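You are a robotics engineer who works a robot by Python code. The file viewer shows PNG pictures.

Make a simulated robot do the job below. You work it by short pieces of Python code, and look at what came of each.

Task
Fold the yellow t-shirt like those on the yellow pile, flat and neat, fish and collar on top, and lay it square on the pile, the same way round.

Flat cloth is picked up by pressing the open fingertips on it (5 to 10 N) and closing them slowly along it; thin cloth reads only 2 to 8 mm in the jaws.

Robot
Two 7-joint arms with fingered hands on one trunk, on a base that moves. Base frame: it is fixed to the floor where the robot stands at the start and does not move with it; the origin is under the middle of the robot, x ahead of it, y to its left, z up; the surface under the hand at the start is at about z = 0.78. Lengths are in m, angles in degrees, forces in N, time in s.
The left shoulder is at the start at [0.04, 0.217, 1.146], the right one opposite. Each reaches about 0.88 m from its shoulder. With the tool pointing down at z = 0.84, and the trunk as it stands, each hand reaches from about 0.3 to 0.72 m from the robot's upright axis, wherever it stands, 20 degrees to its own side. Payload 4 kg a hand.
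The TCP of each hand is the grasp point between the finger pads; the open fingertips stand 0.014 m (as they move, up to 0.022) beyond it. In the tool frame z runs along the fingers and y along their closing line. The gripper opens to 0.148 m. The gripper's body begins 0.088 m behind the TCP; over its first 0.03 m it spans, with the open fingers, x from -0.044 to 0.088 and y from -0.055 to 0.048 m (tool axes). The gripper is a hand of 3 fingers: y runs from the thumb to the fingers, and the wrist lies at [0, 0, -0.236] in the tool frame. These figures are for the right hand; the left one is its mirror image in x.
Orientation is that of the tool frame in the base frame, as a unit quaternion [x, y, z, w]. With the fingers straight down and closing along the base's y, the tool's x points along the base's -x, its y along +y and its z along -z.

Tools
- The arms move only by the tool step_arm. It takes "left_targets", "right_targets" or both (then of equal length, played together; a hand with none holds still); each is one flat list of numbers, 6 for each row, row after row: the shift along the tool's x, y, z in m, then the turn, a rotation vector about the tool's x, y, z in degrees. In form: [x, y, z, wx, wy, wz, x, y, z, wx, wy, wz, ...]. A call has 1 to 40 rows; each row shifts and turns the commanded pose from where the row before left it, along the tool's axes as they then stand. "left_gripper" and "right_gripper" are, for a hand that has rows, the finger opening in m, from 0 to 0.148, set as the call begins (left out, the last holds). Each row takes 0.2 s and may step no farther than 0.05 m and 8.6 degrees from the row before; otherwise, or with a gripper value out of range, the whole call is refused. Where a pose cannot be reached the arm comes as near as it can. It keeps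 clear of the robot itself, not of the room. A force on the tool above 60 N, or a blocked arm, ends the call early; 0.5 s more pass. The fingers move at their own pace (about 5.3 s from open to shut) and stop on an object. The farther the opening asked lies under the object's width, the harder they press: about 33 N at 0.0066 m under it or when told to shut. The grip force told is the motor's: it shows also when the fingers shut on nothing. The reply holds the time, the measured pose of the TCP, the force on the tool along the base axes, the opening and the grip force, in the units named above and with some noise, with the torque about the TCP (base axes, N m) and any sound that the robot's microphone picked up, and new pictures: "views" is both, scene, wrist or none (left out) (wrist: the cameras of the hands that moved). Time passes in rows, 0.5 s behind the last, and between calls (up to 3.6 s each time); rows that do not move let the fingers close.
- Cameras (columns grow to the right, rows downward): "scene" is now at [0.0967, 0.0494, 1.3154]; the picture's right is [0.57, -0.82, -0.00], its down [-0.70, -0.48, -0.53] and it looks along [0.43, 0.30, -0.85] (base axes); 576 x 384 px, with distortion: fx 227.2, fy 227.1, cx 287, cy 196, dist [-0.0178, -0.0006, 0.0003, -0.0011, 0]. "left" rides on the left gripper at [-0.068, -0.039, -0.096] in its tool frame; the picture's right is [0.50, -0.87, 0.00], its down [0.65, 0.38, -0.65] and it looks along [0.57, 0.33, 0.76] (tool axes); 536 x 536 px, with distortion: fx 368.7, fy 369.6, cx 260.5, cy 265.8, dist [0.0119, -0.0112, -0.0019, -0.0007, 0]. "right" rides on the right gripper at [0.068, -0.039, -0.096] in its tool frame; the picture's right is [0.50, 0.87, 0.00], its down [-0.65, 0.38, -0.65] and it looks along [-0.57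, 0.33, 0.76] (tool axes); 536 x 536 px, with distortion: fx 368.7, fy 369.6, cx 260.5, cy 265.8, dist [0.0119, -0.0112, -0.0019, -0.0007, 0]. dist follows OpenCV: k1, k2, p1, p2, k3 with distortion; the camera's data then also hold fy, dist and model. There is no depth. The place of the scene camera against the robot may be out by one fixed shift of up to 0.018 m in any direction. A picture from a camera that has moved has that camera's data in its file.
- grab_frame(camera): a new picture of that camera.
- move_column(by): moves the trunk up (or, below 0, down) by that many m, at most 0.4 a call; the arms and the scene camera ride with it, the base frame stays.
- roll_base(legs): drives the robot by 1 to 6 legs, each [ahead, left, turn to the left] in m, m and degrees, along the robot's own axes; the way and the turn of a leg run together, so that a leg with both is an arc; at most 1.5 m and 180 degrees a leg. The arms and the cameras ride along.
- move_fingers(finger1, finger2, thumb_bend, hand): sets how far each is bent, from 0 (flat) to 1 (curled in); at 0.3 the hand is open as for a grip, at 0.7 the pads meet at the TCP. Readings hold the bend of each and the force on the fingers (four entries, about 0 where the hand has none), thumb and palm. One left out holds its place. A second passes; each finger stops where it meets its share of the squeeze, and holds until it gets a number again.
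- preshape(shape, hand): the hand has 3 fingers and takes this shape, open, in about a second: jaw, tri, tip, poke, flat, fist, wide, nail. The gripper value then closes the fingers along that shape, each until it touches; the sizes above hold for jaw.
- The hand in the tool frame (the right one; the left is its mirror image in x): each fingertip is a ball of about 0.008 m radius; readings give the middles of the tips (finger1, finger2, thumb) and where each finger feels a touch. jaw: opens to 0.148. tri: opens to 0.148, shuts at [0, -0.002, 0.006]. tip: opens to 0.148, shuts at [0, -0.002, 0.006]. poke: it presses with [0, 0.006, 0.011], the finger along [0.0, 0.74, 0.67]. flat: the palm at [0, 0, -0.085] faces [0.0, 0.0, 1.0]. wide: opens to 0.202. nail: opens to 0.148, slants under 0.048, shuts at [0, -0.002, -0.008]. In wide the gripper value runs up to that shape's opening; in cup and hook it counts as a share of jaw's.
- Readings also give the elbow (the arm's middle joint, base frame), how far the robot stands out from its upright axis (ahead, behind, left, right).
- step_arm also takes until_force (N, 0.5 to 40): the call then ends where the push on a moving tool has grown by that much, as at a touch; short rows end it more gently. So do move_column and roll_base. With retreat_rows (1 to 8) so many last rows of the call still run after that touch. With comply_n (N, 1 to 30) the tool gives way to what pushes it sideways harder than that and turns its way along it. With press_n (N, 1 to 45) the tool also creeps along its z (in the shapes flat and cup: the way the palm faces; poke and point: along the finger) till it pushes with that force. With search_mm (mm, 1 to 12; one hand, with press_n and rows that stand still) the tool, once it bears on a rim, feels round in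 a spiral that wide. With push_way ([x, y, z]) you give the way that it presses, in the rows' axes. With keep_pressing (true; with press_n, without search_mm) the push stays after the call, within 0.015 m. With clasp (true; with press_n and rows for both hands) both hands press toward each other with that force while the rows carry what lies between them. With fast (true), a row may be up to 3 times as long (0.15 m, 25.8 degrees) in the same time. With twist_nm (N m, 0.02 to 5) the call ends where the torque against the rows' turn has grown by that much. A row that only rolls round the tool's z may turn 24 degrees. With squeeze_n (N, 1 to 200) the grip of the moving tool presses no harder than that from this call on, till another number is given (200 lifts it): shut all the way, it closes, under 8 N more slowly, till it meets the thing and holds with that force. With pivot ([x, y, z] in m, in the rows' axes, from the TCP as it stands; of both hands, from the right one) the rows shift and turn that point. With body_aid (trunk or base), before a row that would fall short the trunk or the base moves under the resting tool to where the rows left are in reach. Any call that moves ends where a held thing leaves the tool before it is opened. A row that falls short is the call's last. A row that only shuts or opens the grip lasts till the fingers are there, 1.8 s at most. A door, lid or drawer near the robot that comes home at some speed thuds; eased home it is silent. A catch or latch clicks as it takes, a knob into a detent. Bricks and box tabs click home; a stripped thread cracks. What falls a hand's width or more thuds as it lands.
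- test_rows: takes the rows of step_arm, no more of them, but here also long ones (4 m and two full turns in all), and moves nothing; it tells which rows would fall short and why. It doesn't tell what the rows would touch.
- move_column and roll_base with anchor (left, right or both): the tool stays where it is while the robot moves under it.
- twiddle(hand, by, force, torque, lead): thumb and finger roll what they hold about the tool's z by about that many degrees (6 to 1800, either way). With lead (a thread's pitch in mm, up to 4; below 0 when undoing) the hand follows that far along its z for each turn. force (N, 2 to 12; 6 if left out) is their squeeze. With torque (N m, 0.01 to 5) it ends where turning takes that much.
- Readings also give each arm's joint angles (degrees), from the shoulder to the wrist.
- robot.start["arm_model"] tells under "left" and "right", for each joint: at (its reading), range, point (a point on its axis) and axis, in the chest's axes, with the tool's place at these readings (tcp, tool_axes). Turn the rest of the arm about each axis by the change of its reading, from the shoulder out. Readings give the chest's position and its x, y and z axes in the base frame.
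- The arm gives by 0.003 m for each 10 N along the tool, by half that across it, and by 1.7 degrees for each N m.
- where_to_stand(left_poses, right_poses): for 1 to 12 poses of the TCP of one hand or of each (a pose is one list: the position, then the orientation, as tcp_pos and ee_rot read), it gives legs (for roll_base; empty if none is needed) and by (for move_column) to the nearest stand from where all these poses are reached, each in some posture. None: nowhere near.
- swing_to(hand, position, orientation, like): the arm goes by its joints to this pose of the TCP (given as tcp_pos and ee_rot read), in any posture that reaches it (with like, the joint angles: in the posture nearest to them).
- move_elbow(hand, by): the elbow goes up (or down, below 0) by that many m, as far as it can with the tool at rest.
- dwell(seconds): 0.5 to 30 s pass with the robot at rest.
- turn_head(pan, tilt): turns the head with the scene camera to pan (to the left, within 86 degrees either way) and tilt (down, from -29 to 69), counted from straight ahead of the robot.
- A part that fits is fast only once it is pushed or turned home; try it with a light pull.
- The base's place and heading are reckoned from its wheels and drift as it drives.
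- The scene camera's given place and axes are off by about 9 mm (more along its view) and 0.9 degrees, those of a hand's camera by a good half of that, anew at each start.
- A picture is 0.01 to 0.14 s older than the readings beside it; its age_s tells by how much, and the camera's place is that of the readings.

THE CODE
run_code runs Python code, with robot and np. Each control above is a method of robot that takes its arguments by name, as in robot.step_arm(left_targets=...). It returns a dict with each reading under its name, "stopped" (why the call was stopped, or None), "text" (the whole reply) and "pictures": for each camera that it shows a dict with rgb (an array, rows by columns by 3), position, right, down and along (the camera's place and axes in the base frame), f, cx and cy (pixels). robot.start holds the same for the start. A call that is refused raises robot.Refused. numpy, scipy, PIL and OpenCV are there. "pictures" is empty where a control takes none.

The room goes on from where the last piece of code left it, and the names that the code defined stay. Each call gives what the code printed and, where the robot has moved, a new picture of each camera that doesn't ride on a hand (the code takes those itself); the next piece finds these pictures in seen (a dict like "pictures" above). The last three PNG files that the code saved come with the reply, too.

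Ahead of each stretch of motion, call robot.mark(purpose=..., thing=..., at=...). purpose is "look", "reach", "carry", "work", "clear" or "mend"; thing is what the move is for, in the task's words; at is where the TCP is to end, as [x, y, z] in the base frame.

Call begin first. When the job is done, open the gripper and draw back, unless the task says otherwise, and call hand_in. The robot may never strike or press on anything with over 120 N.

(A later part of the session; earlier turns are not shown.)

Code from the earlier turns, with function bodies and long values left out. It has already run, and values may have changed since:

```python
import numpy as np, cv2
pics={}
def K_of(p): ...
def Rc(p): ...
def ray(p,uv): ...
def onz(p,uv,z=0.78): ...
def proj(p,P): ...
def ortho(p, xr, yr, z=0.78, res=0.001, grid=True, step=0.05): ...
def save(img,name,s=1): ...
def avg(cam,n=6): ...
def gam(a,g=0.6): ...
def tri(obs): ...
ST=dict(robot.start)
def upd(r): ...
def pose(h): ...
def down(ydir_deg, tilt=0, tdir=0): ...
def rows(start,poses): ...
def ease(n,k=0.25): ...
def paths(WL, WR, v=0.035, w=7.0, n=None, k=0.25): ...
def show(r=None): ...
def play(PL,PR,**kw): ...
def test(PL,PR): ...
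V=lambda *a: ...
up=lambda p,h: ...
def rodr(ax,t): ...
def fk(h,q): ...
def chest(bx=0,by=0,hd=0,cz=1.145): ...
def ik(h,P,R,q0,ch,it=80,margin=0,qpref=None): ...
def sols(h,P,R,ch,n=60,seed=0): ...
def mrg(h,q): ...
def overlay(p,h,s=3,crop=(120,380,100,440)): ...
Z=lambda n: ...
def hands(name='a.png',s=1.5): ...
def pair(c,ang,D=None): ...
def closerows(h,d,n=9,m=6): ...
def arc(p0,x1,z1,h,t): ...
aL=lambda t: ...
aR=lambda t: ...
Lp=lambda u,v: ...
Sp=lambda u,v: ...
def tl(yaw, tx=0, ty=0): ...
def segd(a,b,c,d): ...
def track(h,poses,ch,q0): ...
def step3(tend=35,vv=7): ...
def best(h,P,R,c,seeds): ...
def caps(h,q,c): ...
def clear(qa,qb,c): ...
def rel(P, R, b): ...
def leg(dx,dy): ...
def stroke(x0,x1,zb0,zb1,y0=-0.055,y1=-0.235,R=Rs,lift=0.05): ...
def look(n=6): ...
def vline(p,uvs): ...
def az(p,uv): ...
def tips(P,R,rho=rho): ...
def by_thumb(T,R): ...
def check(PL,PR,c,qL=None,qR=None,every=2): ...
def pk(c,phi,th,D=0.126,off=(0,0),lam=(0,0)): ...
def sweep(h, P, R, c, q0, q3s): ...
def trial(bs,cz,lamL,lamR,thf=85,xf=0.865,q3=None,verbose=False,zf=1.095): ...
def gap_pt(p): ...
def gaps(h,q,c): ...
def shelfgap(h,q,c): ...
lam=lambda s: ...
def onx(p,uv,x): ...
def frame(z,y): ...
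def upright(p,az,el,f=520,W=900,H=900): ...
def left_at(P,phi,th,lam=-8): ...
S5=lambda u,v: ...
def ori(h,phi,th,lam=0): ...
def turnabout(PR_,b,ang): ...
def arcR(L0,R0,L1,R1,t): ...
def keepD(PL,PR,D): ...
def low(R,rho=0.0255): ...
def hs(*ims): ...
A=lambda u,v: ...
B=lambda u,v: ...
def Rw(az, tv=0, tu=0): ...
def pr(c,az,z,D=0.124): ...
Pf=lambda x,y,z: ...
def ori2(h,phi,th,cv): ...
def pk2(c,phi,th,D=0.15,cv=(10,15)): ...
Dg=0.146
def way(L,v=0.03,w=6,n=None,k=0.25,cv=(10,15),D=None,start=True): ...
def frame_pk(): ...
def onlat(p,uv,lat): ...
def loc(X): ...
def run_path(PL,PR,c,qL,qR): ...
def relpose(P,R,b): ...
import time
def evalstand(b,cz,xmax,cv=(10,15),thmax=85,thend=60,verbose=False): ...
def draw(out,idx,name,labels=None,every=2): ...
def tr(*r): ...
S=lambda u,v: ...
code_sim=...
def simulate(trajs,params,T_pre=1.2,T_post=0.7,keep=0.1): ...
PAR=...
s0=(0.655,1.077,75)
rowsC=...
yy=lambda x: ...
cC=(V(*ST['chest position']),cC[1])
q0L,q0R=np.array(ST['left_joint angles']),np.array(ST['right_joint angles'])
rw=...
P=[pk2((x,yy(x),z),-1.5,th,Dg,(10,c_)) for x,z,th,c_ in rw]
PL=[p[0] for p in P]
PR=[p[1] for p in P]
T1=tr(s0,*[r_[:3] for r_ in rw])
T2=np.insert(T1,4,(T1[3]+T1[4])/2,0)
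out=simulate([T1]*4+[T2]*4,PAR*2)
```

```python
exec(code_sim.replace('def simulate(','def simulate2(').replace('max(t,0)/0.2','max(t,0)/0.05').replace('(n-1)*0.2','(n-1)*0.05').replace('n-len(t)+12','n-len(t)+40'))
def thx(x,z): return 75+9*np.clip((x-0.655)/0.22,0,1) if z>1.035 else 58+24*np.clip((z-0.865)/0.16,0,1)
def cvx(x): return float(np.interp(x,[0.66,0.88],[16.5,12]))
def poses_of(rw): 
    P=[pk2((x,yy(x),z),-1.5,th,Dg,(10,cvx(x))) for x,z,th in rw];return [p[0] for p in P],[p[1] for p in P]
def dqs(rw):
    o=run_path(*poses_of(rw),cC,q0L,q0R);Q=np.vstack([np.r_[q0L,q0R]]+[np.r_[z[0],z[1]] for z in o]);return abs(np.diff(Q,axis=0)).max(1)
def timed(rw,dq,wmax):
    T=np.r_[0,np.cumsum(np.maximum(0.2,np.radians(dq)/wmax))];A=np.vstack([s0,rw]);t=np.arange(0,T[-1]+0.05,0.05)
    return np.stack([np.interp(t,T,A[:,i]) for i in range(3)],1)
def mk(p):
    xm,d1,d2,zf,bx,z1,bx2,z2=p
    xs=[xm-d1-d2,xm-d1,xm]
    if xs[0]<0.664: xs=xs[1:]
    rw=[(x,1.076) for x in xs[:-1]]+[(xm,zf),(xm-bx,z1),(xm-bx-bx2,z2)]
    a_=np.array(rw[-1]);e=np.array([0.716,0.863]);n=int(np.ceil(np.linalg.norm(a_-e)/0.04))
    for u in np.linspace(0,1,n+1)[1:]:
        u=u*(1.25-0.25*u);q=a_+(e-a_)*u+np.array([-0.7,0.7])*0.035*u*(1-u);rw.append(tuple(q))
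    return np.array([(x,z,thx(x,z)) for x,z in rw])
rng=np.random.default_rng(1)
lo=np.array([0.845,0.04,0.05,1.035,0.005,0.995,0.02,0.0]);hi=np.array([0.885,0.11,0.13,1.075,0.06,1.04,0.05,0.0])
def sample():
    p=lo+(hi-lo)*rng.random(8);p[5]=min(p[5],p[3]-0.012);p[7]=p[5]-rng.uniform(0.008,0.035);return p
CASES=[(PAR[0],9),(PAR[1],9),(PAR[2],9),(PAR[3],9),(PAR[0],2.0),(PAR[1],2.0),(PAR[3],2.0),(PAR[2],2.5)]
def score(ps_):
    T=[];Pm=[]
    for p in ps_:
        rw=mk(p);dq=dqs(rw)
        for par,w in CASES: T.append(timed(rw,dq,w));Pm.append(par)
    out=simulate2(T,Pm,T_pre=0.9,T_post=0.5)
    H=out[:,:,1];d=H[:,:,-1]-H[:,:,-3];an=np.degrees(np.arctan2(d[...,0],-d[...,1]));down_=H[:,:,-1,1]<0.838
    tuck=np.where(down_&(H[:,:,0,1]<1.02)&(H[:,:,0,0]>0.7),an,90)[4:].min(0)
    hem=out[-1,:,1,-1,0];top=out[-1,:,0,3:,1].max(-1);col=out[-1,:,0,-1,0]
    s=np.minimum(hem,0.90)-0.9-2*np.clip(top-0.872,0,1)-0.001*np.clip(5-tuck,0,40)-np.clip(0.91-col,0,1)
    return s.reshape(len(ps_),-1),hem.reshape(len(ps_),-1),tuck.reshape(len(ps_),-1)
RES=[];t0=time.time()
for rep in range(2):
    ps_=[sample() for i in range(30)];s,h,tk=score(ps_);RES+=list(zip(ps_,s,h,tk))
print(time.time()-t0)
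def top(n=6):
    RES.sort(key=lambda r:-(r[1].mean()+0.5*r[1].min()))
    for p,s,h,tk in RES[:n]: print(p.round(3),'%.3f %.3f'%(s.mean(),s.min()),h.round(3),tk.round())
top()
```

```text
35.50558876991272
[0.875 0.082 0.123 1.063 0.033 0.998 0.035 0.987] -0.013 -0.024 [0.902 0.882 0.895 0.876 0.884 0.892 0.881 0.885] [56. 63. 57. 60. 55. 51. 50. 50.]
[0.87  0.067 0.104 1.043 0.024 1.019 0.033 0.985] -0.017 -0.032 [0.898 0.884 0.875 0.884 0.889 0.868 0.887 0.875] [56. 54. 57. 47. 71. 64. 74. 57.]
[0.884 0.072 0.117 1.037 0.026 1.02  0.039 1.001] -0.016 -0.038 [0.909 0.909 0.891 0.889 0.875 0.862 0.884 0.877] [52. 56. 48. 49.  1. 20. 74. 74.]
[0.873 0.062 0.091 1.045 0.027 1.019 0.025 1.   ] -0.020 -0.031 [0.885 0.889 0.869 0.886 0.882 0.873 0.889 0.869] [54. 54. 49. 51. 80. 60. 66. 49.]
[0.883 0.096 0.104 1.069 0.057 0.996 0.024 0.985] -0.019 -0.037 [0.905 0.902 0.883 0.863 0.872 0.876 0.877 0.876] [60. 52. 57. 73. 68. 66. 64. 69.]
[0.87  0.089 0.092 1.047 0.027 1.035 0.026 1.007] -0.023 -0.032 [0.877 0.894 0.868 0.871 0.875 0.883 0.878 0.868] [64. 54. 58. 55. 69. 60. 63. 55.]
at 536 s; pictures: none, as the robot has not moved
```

```python
t0=time.time()
for rep in range(3):
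    RES.sort(key=lambda r:-(r[1].mean()+0.5*r[1].min()))
    ps_=[]
    for i in range(30):
        p=RES[rng.integers(4)][0]+rng.normal(size=8)*np.array([.004,.008,.008,.006,.006,.006,.004,.006]);p[0]=min(p[0],0.882);p[3]=min(p[3],1.072);p[2]=min(p[2],0.13);p[5]=min(p[5],p[3]-0.012);p[7]=min(p[7],p[5]-0.008);ps_.append(p)
    s,h,tk=score(ps_);RES+=list(zip(ps_,s,h,tk))
print(time.time()-t0);top(8)
rw=mk(RES[0][0]);dq=dqs(rw);print(rw.round(3),dq.round())
out=simulate2([timed(rw,dq,w) for par,w in CASES],[par for par,w in CASES],T_pre=0.9);draw(out,range(8),'sim.png',every=1)
```

```text
54.45246624946594
[0.88  0.089 0.11  1.04  0.021 1.028 0.044 0.987] -0.008 -0.013 [0.906 0.905 0.89  0.887 0.891 0.887 0.894 0.888] [45. 43. 49. 79. 82. 62. 71. 66.]
[0.882 0.079 0.11  1.041 0.021 1.023 0.034 1.01 ] -0.011 -0.018 [0.907 0.907 0.886 0.882 0.886 0.882 0.886 0.886] [67. 57. 63. 67. 72. 53. 59. 61.]
[0.876 0.066 0.109 1.055 0.032 1.    0.037 0.985] -0.010 -0.023 [0.903 0.884 0.892 0.888 0.877 0.892 0.895 0.889] [64. 66. 66. 70. 69. 65. 80. 68.]
[0.882 0.077 0.12  1.04  0.026 1.023 0.034 1.   ] -0.012 -0.021 [0.901 0.894 0.889 0.879 0.888 0.883 0.886 0.887] [50. 47. 69. 73. 79. 57. 66. 68.]
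[0.881 0.084 0.109 1.047 0.023 1.026 0.036 0.994] -0.010 -0.025 [0.903 0.909 0.884 0.875 0.886 0.892 0.899 0.882] [76. 64. 70. 80. 75. 64. 69. 61.]
[0.882 0.076 0.123 1.042 0.016 1.029 0.037 0.993] -0.010 -0.026 [0.893 0.897 0.888 0.874 0.891 0.895 0.895 0.887] [82. 64. 71. 67. 71. 62. 65. 61.]
[0.882 0.075 0.116 1.053 0.025 1.017 0.028 0.996] -0.010 -0.026 [0.9   0.899 0.887 0.874 0.881 0.891 0.9   0.884] [48. 53. 52. 45. 74. 60. 73. 69.]
[0.88  0.08  0.12  1.046 0.025 1.018 0.033 0.995] -0.011 -0.025 [0.902 0.887 0.89  0.875 0.89  0.889 0.891 0.889] [50. 43. 50. 46. 81. 60. 74. 71.]
[[ 0.681  1.076 76.057]
 [ 0.791  1.076 80.553]
 [ 0.88   1.04  84.   ]
 [ 0.859  1.028 82.   ]
 [ 0.815  0.987 76.279]
 [ 0.78   0.955 71.53 ]
 [ 0.753  0.923 66.733]
 [ 0.732  0.892 62.069]
 [ 0.716  0.863 58.   ]] [ 6. 27. 33. 11. 17. 10.  6.  4.  3.]
at 536 s; pictures: sim.png
```

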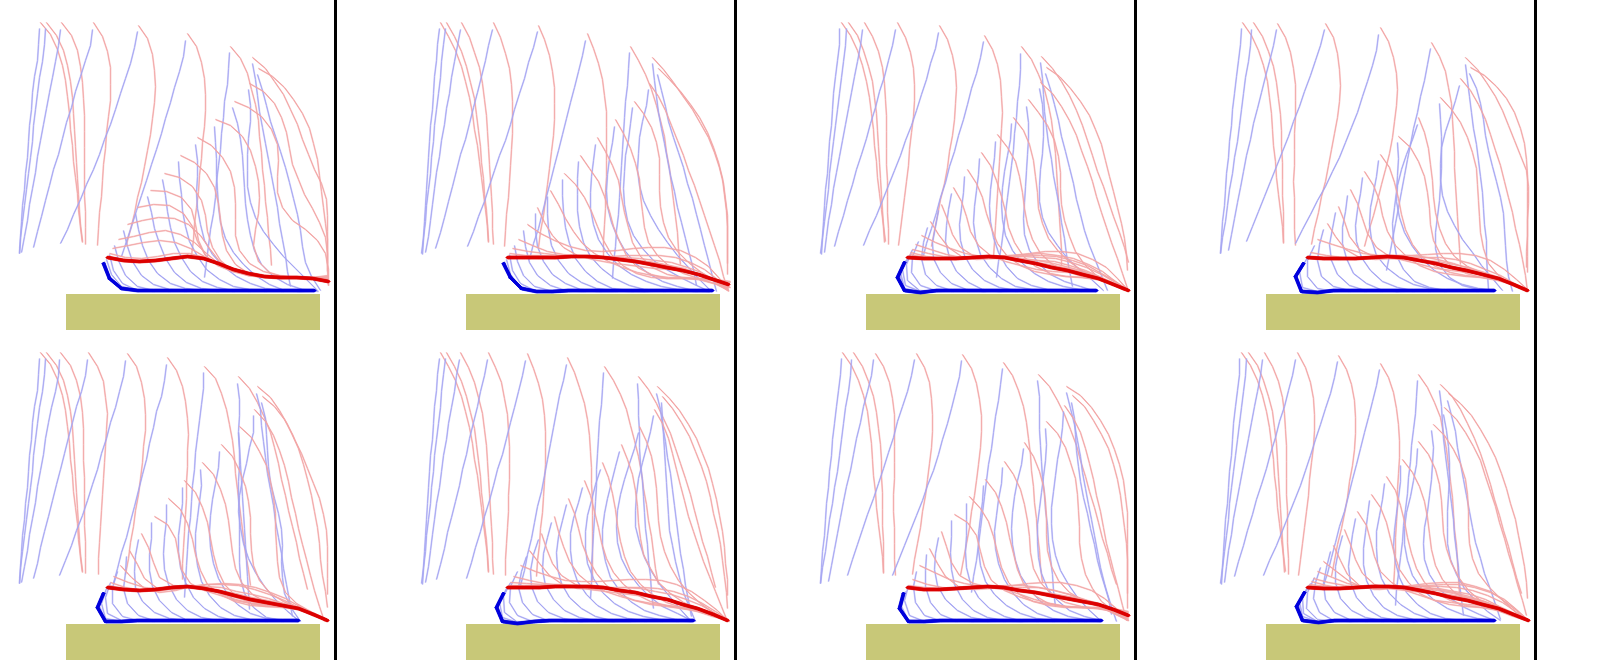

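```python
rw=np.array([(0.682,1.077,76),(0.792,1.076,80.5),(0.88,1.045,84),(0.858,1.027,82),(0.817,0.99,76.5),(0.782,0.957,71.5),(0.755,0.925,67),(0.735,0.896,62.5),(0.723,0.876,59.5),(0.718,0.866,58)])
PL,PR=poses_of(rw);check(PL,PR,cC,every=1);test(PL,PR)
robot.mark(purpose='carry',thing='lay the folded yellow t-shirt on the yellow pile',at=[0.716,-0.472,0.866])
t_=ST['time']
r=play(PL,PR,fast=True);show(r);print(t_)
for h in('left','right'): print(h,ST[h+'_fingertips'])
ps=avg('scene',3);a=avg('left',2);b=avg('right',2);pics['h4']=(ps,a,b)
save(np.hstack([a['rgb'],b['rgb']]),'a.png',1.5);save(gam(ps['rgb'][150:270,210:370],0.8),'s.png',8)
save(np.hstack([gam(ortho(p_,(0.62,0.98),(-0.58,-0.22),z=0.85,res=0.0006,step=0.02),0.8) for p_ in(a,ps,b)]),'b.png')
```

```text
0 [ 0.682 -0.397  1.077] e 0.000 0.000 shelf 0.077 0.056 arm 0.059 [112  23 -93 101  62 -87 -68] [ 104   39  -82  103 -153   63   48]
1 [ 0.792 -0.401  1.076] e 0.000 0.000 shelf 0.067 0.043 arm 0.057 [106  17 -92  75  48 -65 -85] [  99   27  -81   75 -152   46   43]
2 [ 0.88  -0.403  1.045] e 0.000 0.000 shelf 0.086 0.054 arm 0.055 [100   6 -95  44  38 -39 -97] [  95   13  -81   42 -140   25   34]
3 [ 0.858 -0.403  1.027] e 0.000 0.000 shelf 0.097 0.067 arm 0.055 [ 99  10 -94  56  37 -48 -91] [  94   18  -80   54 -149   32   41]
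4 [ 0.817 -0.402  0.99 ] e 0.000 0.000 shelf 0.120 0.093 arm 0.056 [ 98  15 -93  71  43 -60 -86] [  92   25  -82   70 -153   42   44]
5 [ 0.782 -0.4    0.957] e 0.000 0.000 shelf 0.143 0.119 arm 0.057 [ 97  18 -92  81  48 -68 -81] [  91   29  -83   80 -154   48   46]
6 [ 0.755 -0.4    0.925] e 0.000 0.000 shelf 0.165 0.142 arm 0.057 [ 95  20 -93  87  51 -73 -78] [  90   32  -84   87 -153   52   47]
7 [ 0.735 -0.399  0.896] e 0.000 0.000 shelf 0.182 0.160 arm 0.058 [ 94  21 -93  90  55 -76 -76] [  89   34  -85   91 -151   55   47]
8 [ 0.723 -0.399  0.876] e 0.000 0.000 shelf 0.193 0.171 arm 0.058 [ 94  21 -93  92  58 -78 -75] [  89   35  -86   92 -150   56   47]
9 [ 0.718 -0.399  0.866] e 0.000 0.000 shelf 0.198 0.176 arm 0.058 [ 93  21 -94  93  59 -78 -74] [  88   35  -87   93 -149   56   47]
every row is in reach
stopped: None t 538.8
left [0.7206, -0.3261, 0.8666] z-axis [ 0.83 -0.2  -0.52] F [-1.7, -1.9, 1.7] open 0.0092 grip 33.8 q [97.6, 21.0, -99.0, 93.9, 59.1, -75.5, -70.4] elb [0.429, -0.015, 1.021]
right [0.7157, -0.4722, 0.8662] z-axis [ 0.83  0.24 -0.51] F [0.5, 1.1, 0.5] open 0.0082 grip 33.1 q [88.8, 35.9, -86.1, 94.9, -149.9, 57.1, 47.4] elb [0.328, -0.735, 0.975]
base [0.0134, -0.2952, -5.3] chest [0.0177, -0.2987, 0.9786]
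   left joints allow a turn about the tool's z of : [130.0, -310.0]
   right joints allow a turn about the tool's z of : [150.0, -290.0]
535.2
left [[-0.0025, 0.0084, 0.0029], [0.0062, 0.0081, 0.0043], [-0.0006, -0.0089, 0.0041]]
right [[0.0043, 0.01, 0.0026], [-0.0059, 0.0094, 0.0051], [0.0001, -0.0071, 0.0032]]
at 539 s; pictures: scene, a.png, s.png, b.png
```

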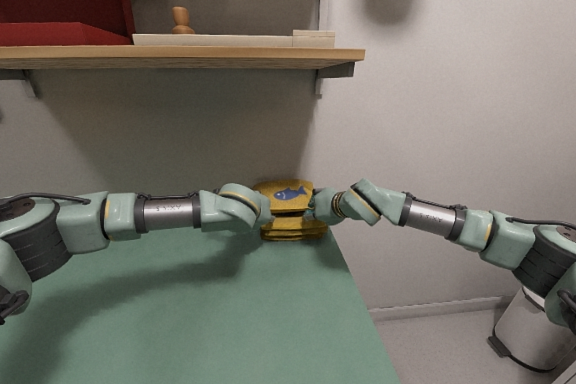

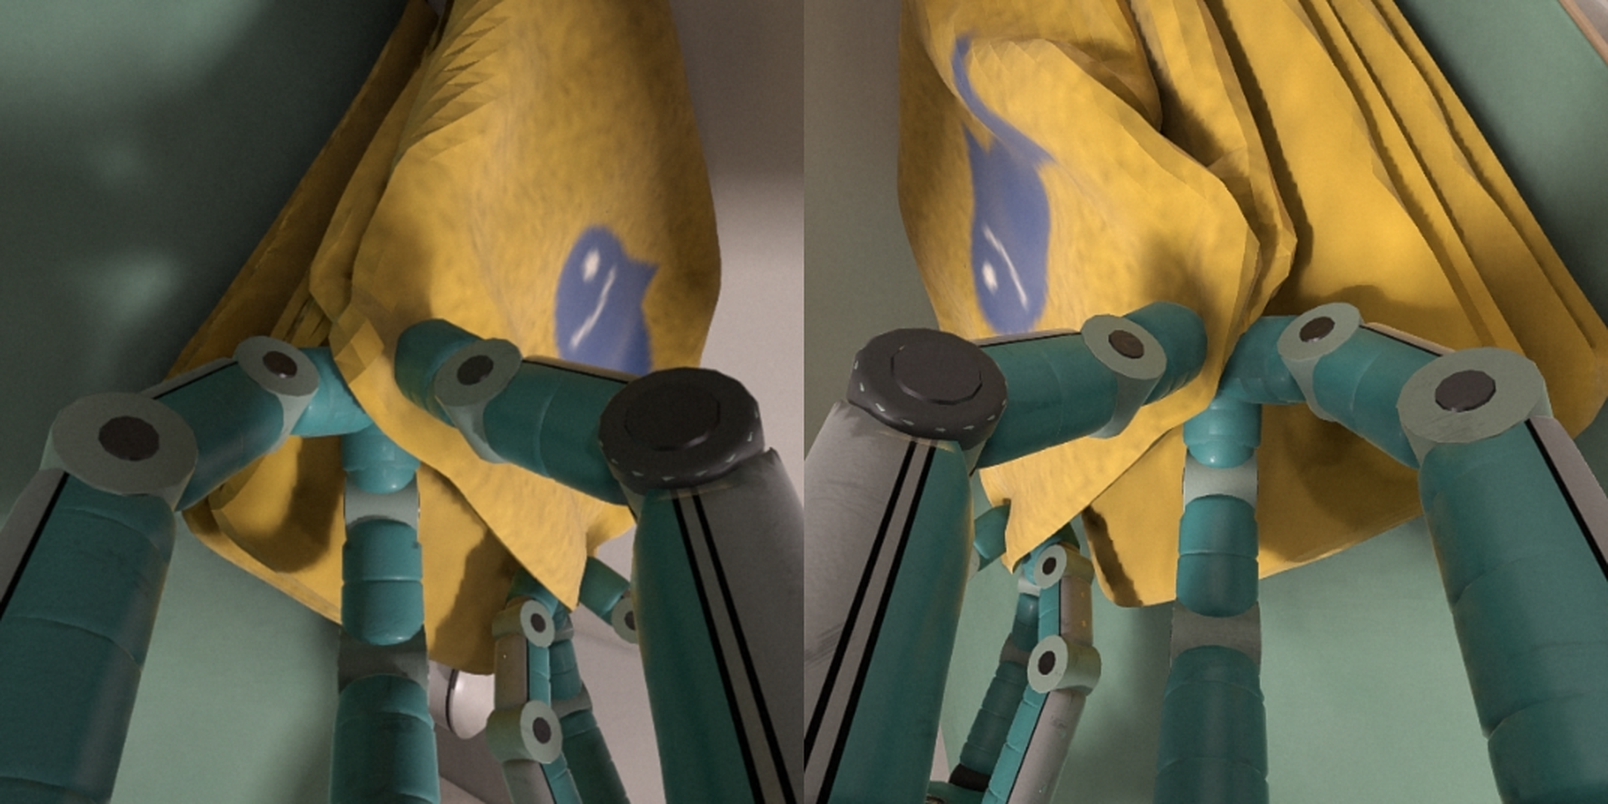

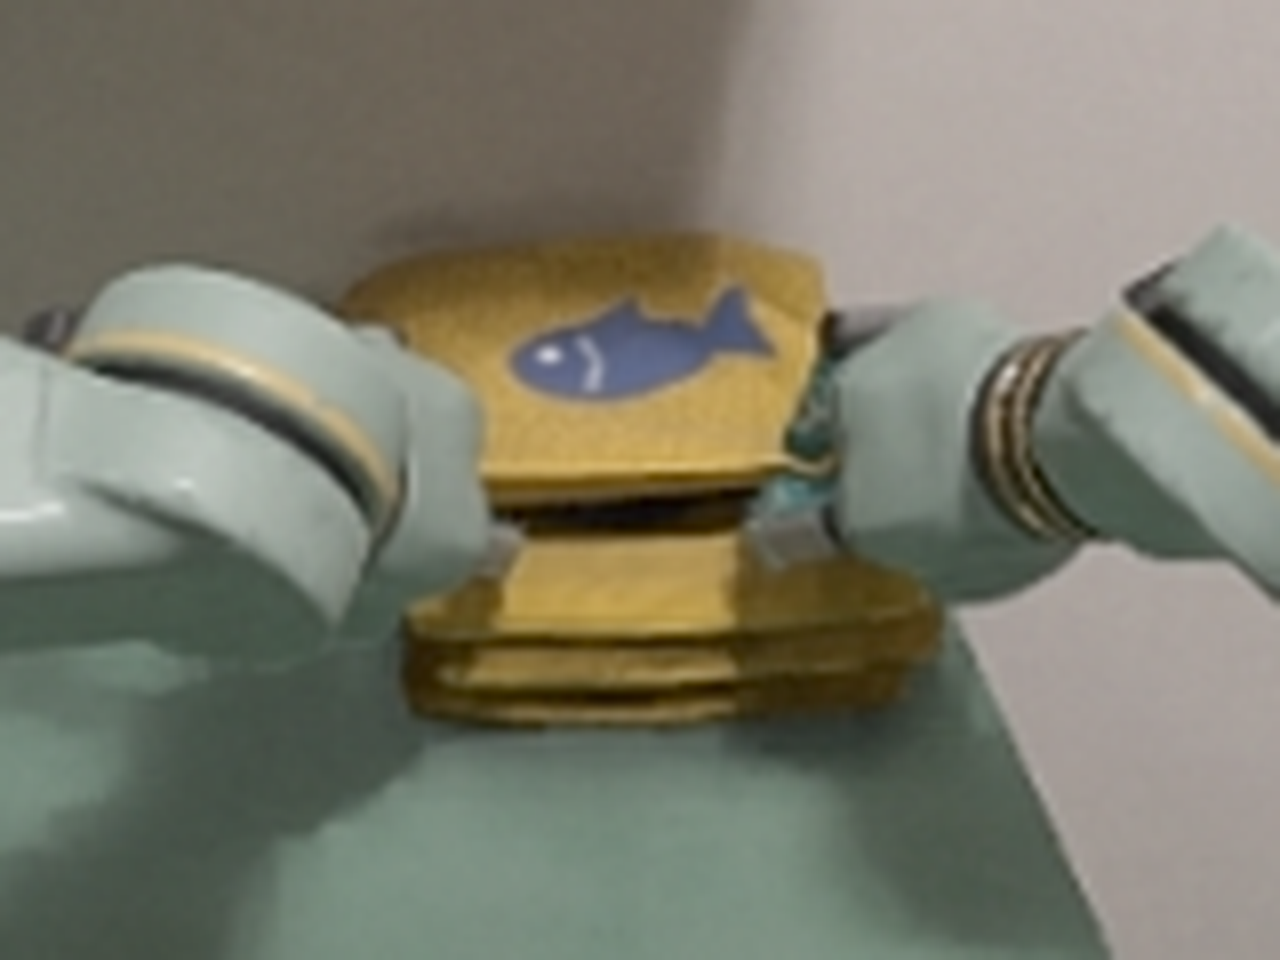

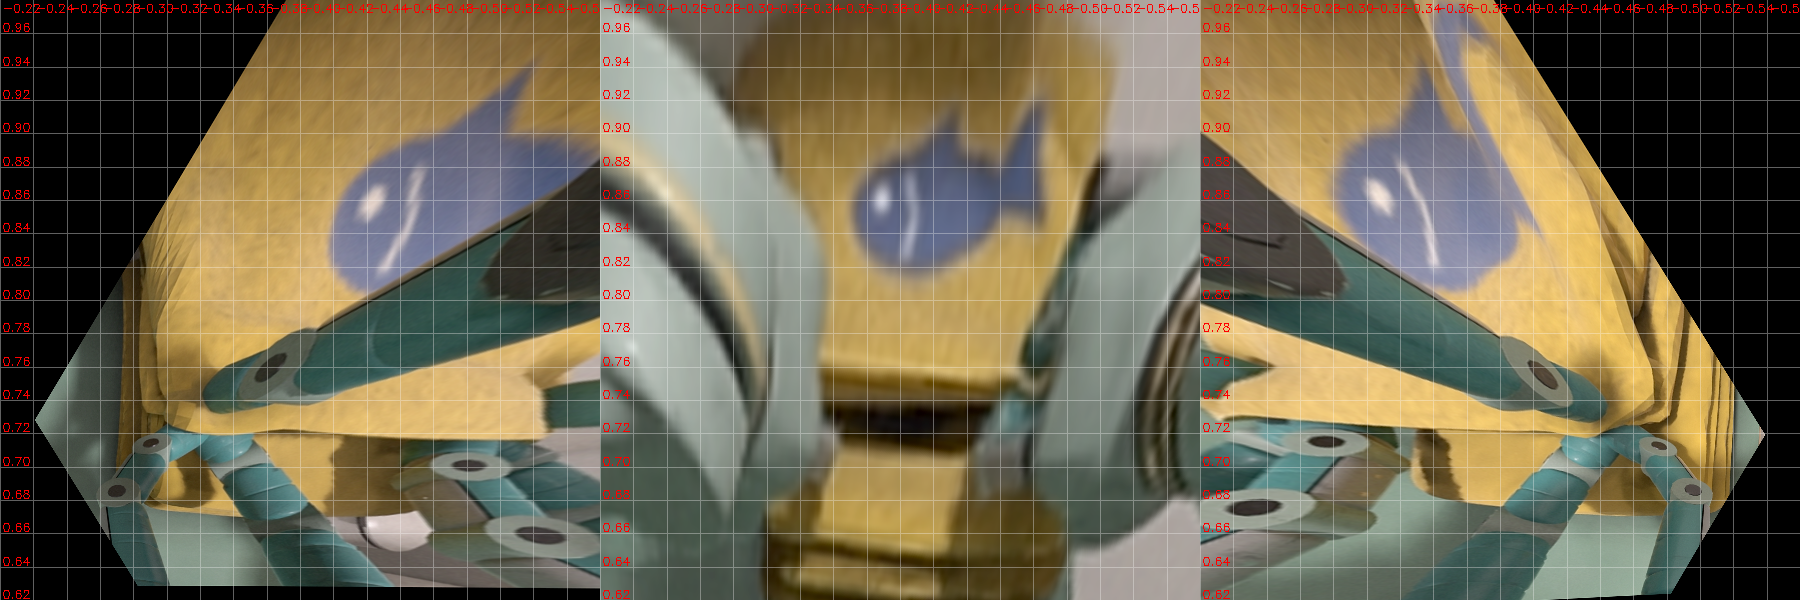

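```python
S=lambda u,v:(u/8+210-0.44,v/8+150-0.44);k=1/1.5
A=lambda u,v:(u*k,v*k);B=lambda u,v:((u-804)*k,v*k)
for nm,o in(('eye',[(a,A(591,263)),(b,B(991,275)),(ps,S(549,355))]),('fin',[(a,A(660,262)),(b,B(966,125)),(ps,S(635,293))]),('tail top',[(b,B(965,37)),(ps,S(742,285))]),('tail bot',[(b,B(1058,165)),(ps,S(777,352))]),('gill bot',[(a,A(578,343)),(b,B(1026,310))]),('gill top',[(a,A(612,265)),(b,B(985,228))])):
    X,e=tri(o);print(nm,X.round(3),e)
print('crest',[onx(ps,[S(640,237)],x).round(3) for x in(0.84,0.87,0.90,0.92)])
print('crest L',[onx(ps,[S(380,270)],x).round(3) for x in(0.84,0.87,0.90,0.92)])
a=avg('left',5);b=avg('right',5)
save(gam(upright(b,50,-28,f=620,W=1100,H=800),0.75),'b.png');save(gam(upright(a,-50,-28,f=620,W=1100,H=800),0.75),'a.png')
```

```text
eye [ 0.812 -0.387  0.874] [array([-2.2, -4.7]), array([-2.6,  2.9]), array([1. , 0.1])]
fin [ 0.845 -0.427  0.884] [array([-3.4, -2.4]), array([-5.4,  1.5]), array([0.8, 0.2])]
tail top [ 0.831 -0.467  0.891] [array([-1.4, -1. ]), array([-0. ,  0.2])]
tail bot [ 0.781 -0.471  0.882] [array([-6.5, -3. ]), array([0.1, 0.8])]
gill bot [ 0.786 -0.404  0.871] [array([-2.8,  1.2]), array([-2.8, -1.2])]
gill top [ 0.822 -0.404  0.876] [array([-0.8,  0.3]), array([-0.8, -0.3])]
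crest [array([ 0.84 , -0.425,  0.912]), array([ 0.87 , -0.43 ,  0.899]), array([ 0.9  , -0.435,  0.886]), array([ 0.92 , -0.438,  0.878])]
crest L [array([ 0.84 , -0.318,  0.904]), array([ 0.87 , -0.319,  0.891]), array([ 0.9  , -0.319,  0.877]), array([ 0.92 , -0.319,  0.869])]
at 539 s; pictures: b.png, a.png
```

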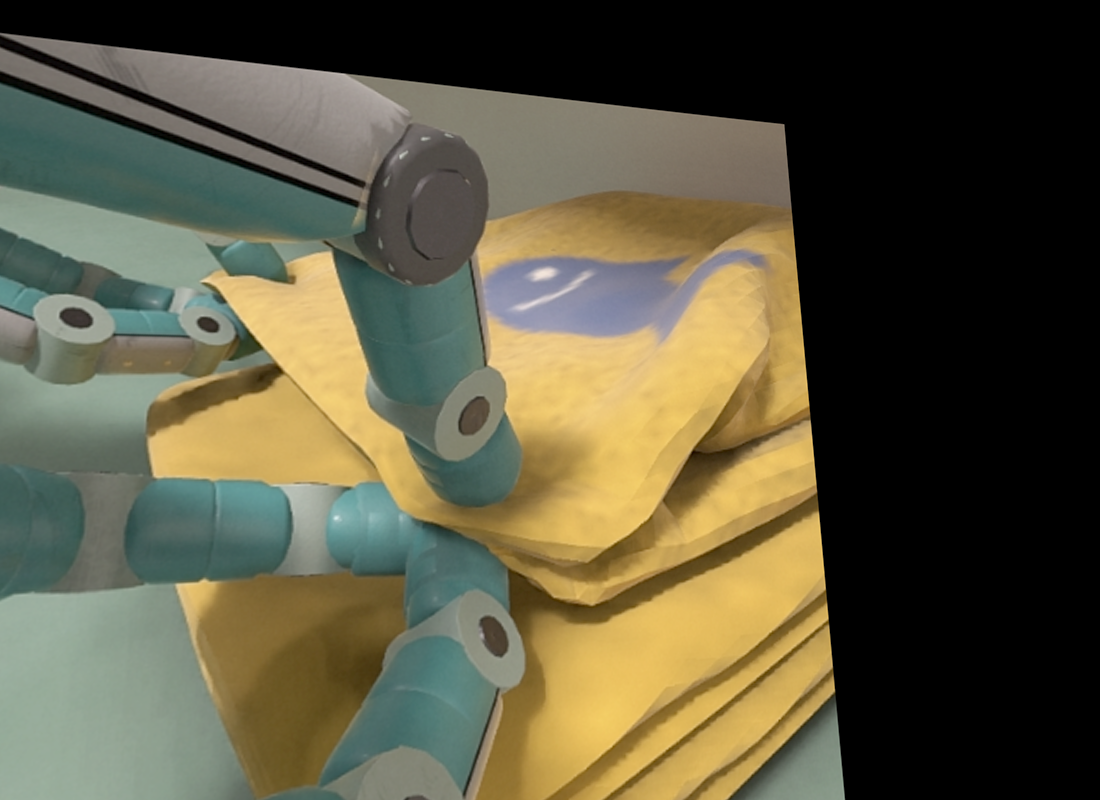

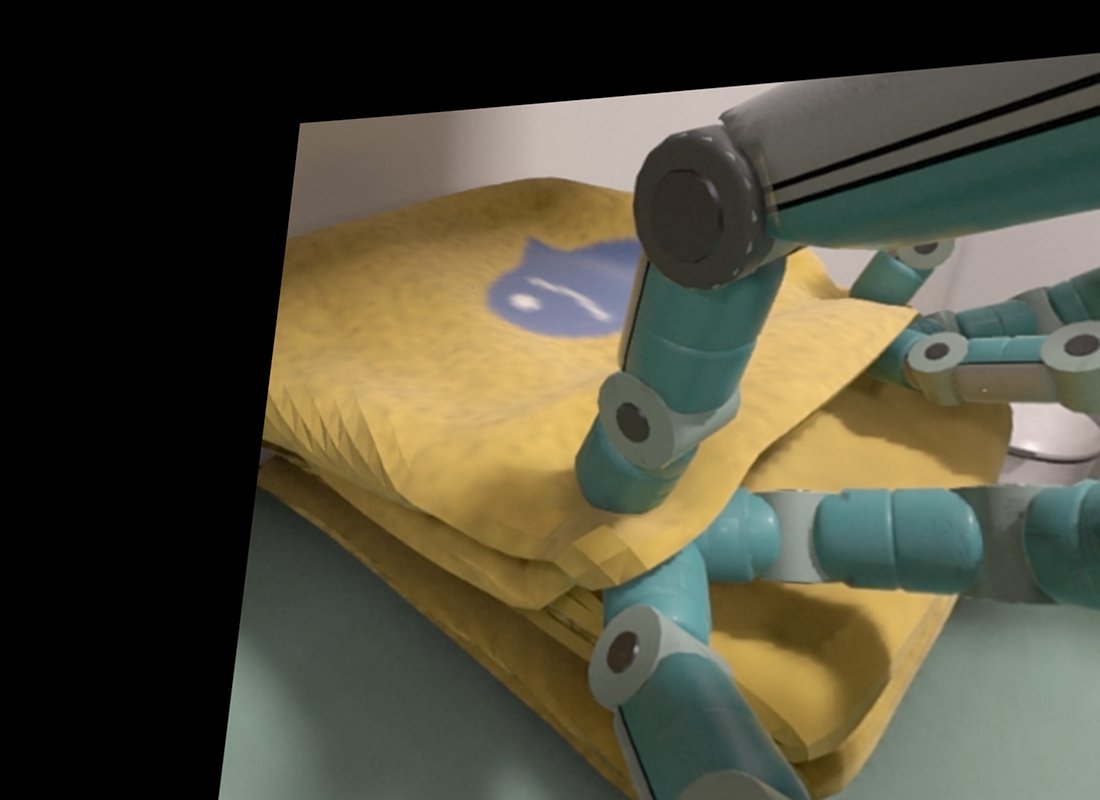

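```python
import inspect
print(pose('left'),pose('right'))
```

```text
(array([ 0.7206, -0.3261,  0.8666]), Rotation.from_matrix(array([[-0.17614009, -0.52768919,  0.8309746 ],
                            [-0.97958102,  0.01083805, -0.20075747],
                            [ 0.0969314 , -0.84936839, -0.51882333]]))) (array([ 0.7157, -0.4722,  0.8662]), Rotation.from_matrix(array([[ 0.200408  , -0.52773264,  0.82543013],
                            [-0.96957485,  0.01405507,  0.24439122],
                            [-0.1405747 , -0.84929425, -0.50885954]])))
at 539 s; pictures: none, as the robot has not moved
```

```python
s=avg('scene',5); save(s['rgb'],'s.png',2)
a,b=hands('a.png',1.5)
show()
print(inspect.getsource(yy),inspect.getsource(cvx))
for x in (0.718,0.70,0.68,0.66): print(x,yy(x),cvx(x))
```

```text
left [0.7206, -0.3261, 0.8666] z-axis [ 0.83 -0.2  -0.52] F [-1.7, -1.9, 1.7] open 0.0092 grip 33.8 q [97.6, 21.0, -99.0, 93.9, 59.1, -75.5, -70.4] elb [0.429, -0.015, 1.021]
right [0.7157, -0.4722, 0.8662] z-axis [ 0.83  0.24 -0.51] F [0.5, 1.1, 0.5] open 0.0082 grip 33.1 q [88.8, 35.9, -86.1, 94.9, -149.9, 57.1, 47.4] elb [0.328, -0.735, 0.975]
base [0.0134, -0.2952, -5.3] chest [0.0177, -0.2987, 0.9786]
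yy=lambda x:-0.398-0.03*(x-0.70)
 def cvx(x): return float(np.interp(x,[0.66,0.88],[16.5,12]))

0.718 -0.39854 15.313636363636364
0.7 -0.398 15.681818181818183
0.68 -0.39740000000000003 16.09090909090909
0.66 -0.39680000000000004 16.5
at 539 s; pictures: s.png, a.png
```

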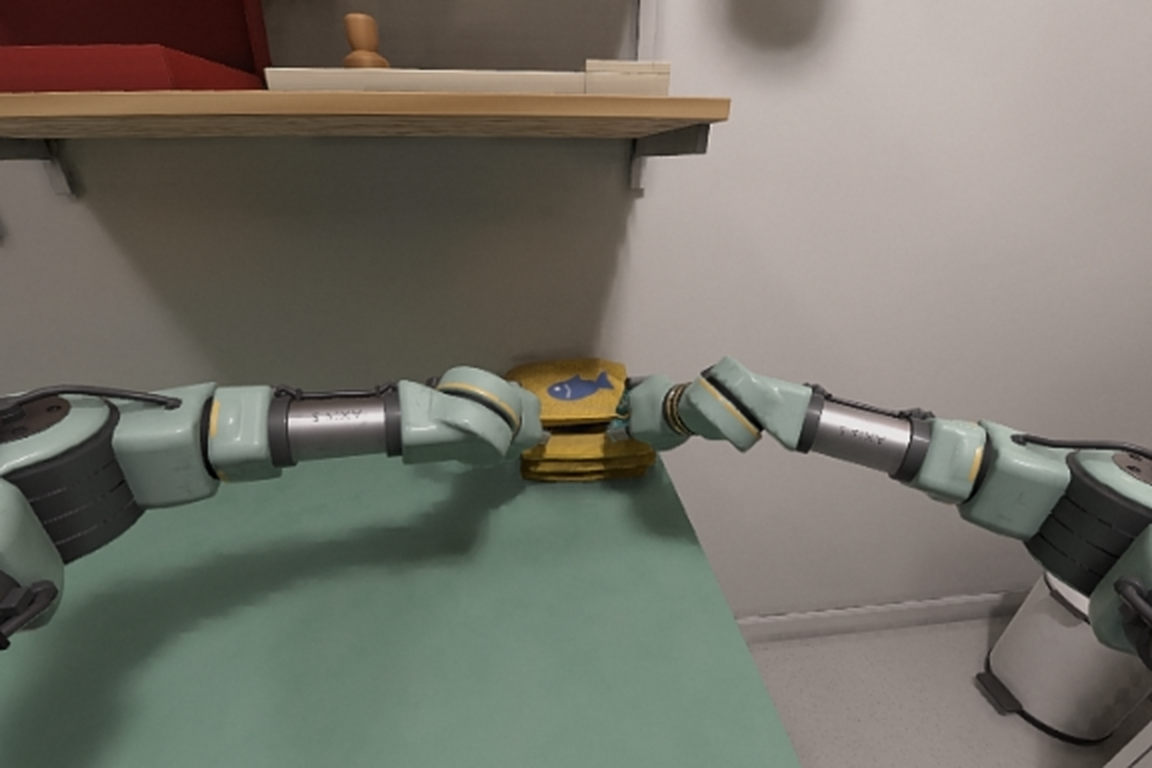

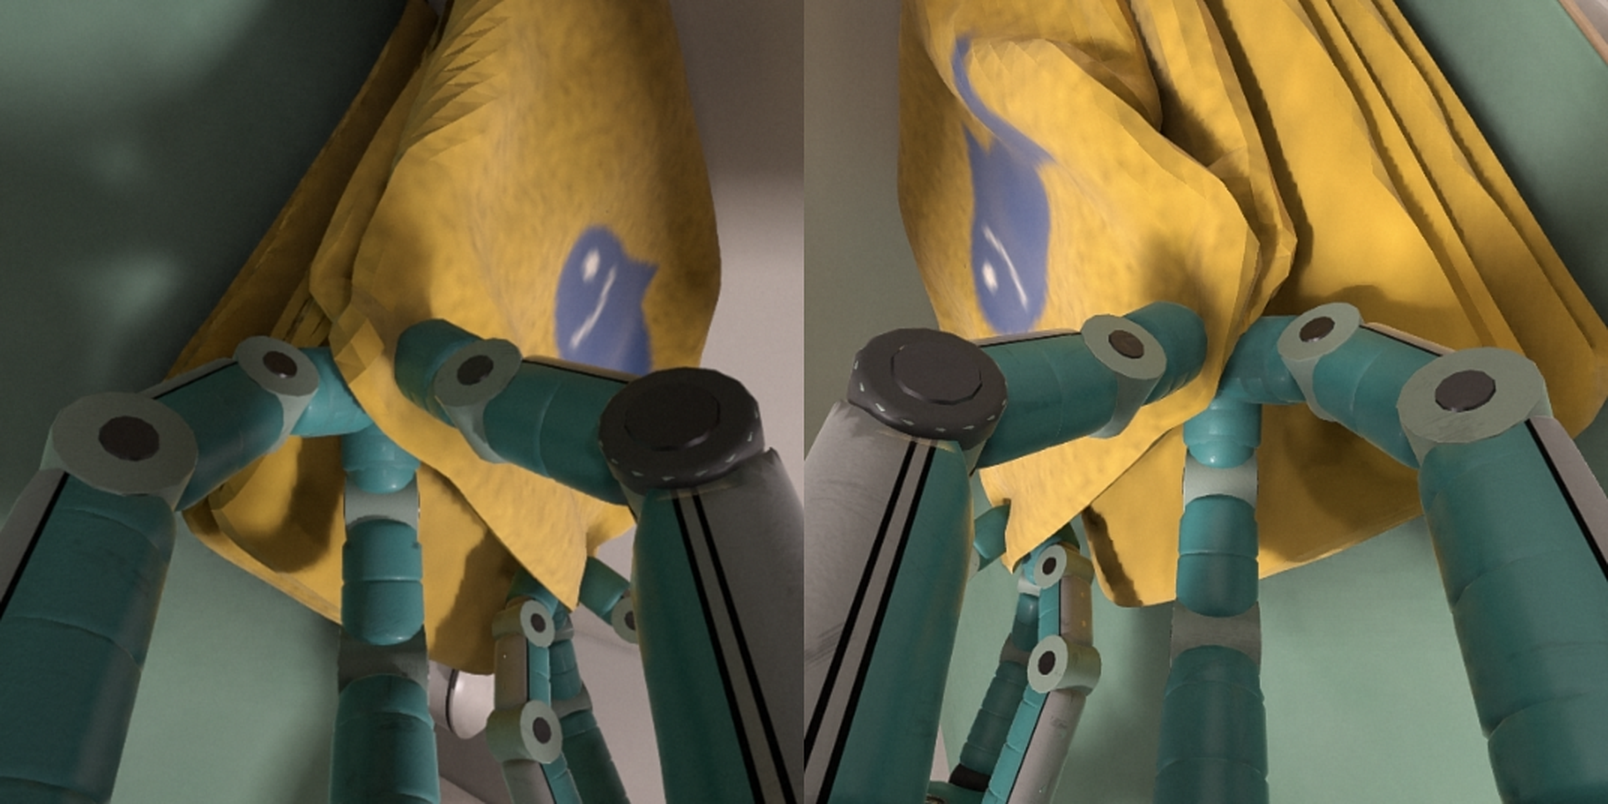

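```python
print(a['position'],b['position'])
ua=upright(a,-35,-15,f=420,W=800,H=700); ub=upright(b,35,-15,f=420,W=800,H=700)
save(np.hstack([ua,ub]),'u.png',1)
save(gam(s['rgb'][165:255,235:345].copy()) if 'gam' in globals() else s['rgb'][165:255,235:345],'s.png',8)
for h in('left','right'):
    print({k:ST[k] for k in ST if k.startswith(h) and ('tip' in k or 'touch' in k or 'bend' in k)})
L=[((0.70,yy(0.70),0.865),-1.5,58,(10,cvx(0.70))),((0.685,yy(0.685),0.863),-1.5,58,(10,cvx(0.685)))]
PL,PR=way(L,v=0.008)
print(len(PL)); test(PL,PR)
check(PL,PR,cC,ST['left_joint angles'],ST['right_joint angles'],2)
```

```text
[ 0.6741 -0.2415  0.9438] [ 0.6702 -0.5619  0.9395]
{'left_bend': [0.72, 0.7, 0.68], 'left_fingertips': [[-0.0025, 0.0084, 0.0029], [0.0062, 0.0081, 0.0043], [-0.0006, -0.0089, 0.0041]], 'left_touch': [[-0.024, 0.0112, 0.0147], None, None]}
{'right_bend': [0.71, 0.7, 0.68], 'right_fingertips': [[0.0043, 0.01, 0.0026], [-0.0059, 0.0094, 0.0051], [0.0001, -0.0071, 0.0032]], 'right_touch': [[0.008, 0.0011, 0.015], None, [-0.0012, -0.0066, 0.0149]]}
6
every row is in reach
0 [ 0.715 -0.399  0.866] e 0.000 0.000 shelf 0.200 0.179 arm 0.058 [ 97  21 -99  93  59 -75 -71] [  88   35  -86   94 -150   57   47]
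2 [ 0.702 -0.398  0.865] e 0.000 0.000 shelf 0.207 0.186 arm 0.058 [ 97  22 -99  97  59 -78 -68] [  88   37  -86   97 -151   58   49]
4 [ 0.688 -0.398  0.864] e 0.000 0.000 shelf 0.215 0.195 arm 0.058 [  97   22 -100  100   60  -80  -65] [  88   38  -86  101 -153   59   50]
5 [ 0.685 -0.398  0.863] e 0.000 0.000 shelf 0.217 0.198 arm 0.058 [  97   22 -100  101   60  -81  -65] [  88   38  -86  102 -153   60   51]
at 539 s; pictures: scene, u.png, s.png
```

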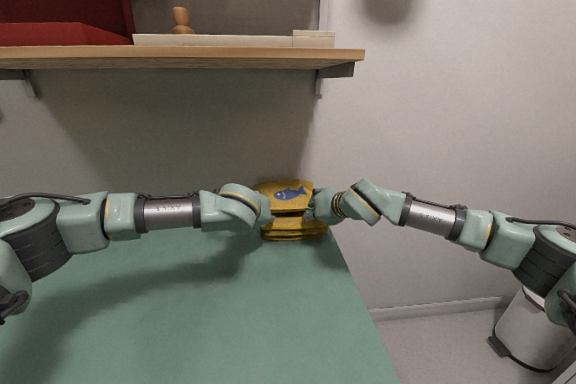

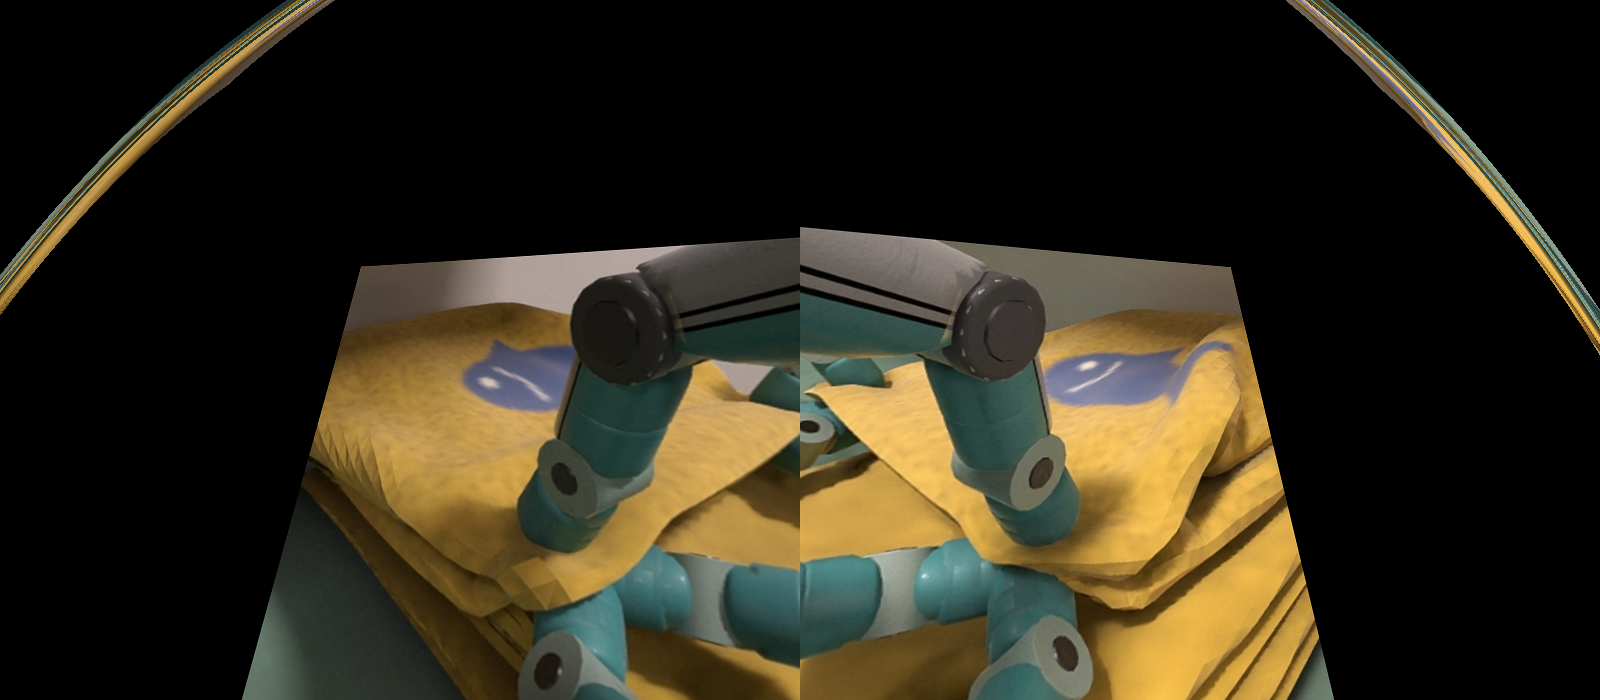

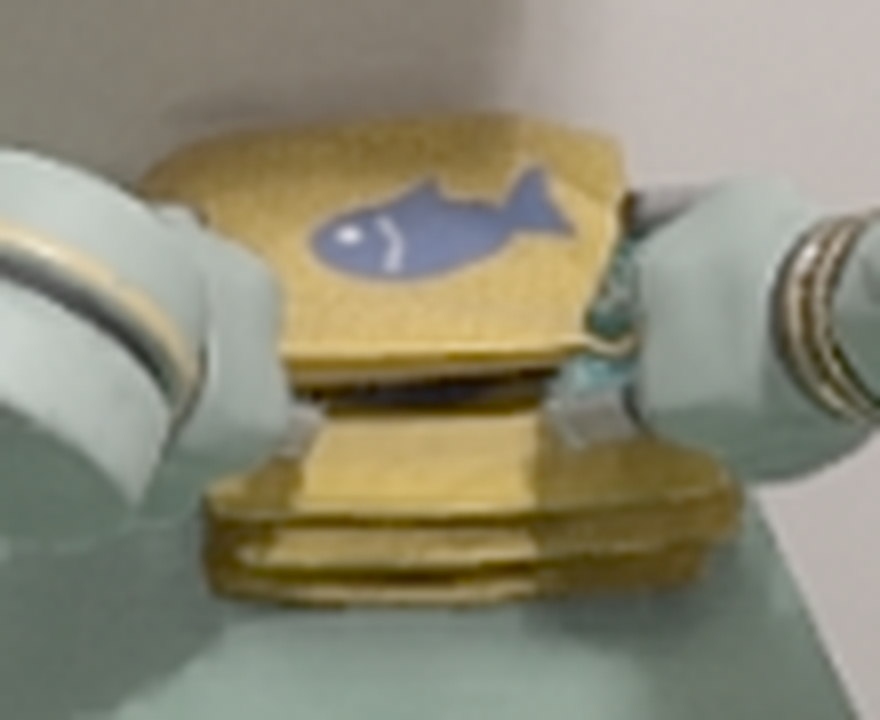

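```python
robot.mark(purpose='carry',thing='yellow t-shirt',at=[0.688,-0.398,0.863])
L=[((0.688,yy(0.688),0.863),-1.5,58,(10,cvx(0.688)))]
PL,PR=way(L,v=0.008)
r=play(PL,PR); show(r)
s=avg('scene',5); save(gam(s['rgb'][165:255,235:345].copy()),'s.png',8)
a,b=hands('a.png',1.5)
ua=upright(a,-35,-25,f=420,W=800,H=600); ub=upright(b,35,-25,f=420,W=800,H=600)
save(np.hstack([ua,ub]),'u.png',1)
```

```text
stopped: None t 540.4
left [0.6909, -0.3252, 0.8628] z-axis [ 0.83 -0.2  -0.52] F [-1.4, -1.6, 1.8] open 0.0092 grip 32.7 q [97.9, 22.1, -99.5, 101.1, 59.6, -81.5, -64.4] elb [0.428, -0.008, 1.023]
right [0.6864, -0.4703, 0.8634] z-axis [ 0.82  0.25 -0.51] F [0.8, -0.2, 0.5] open 0.0082 grip 33.0 q [88.1, 38.7, -85.9, 102.4, -153.6, 60.6, 50.2] elb [0.316, -0.749, 0.972]
base [0.0134, -0.2952, -5.3] chest [0.0175, -0.2988, 0.9786]
   left joints allow a turn about the tool's z of : [140.0, -300.0]
   right joints allow a turn about the tool's z of : [150.0, -280.0]
at 540 s; pictures: scene, s.png, a.png, u.png
```

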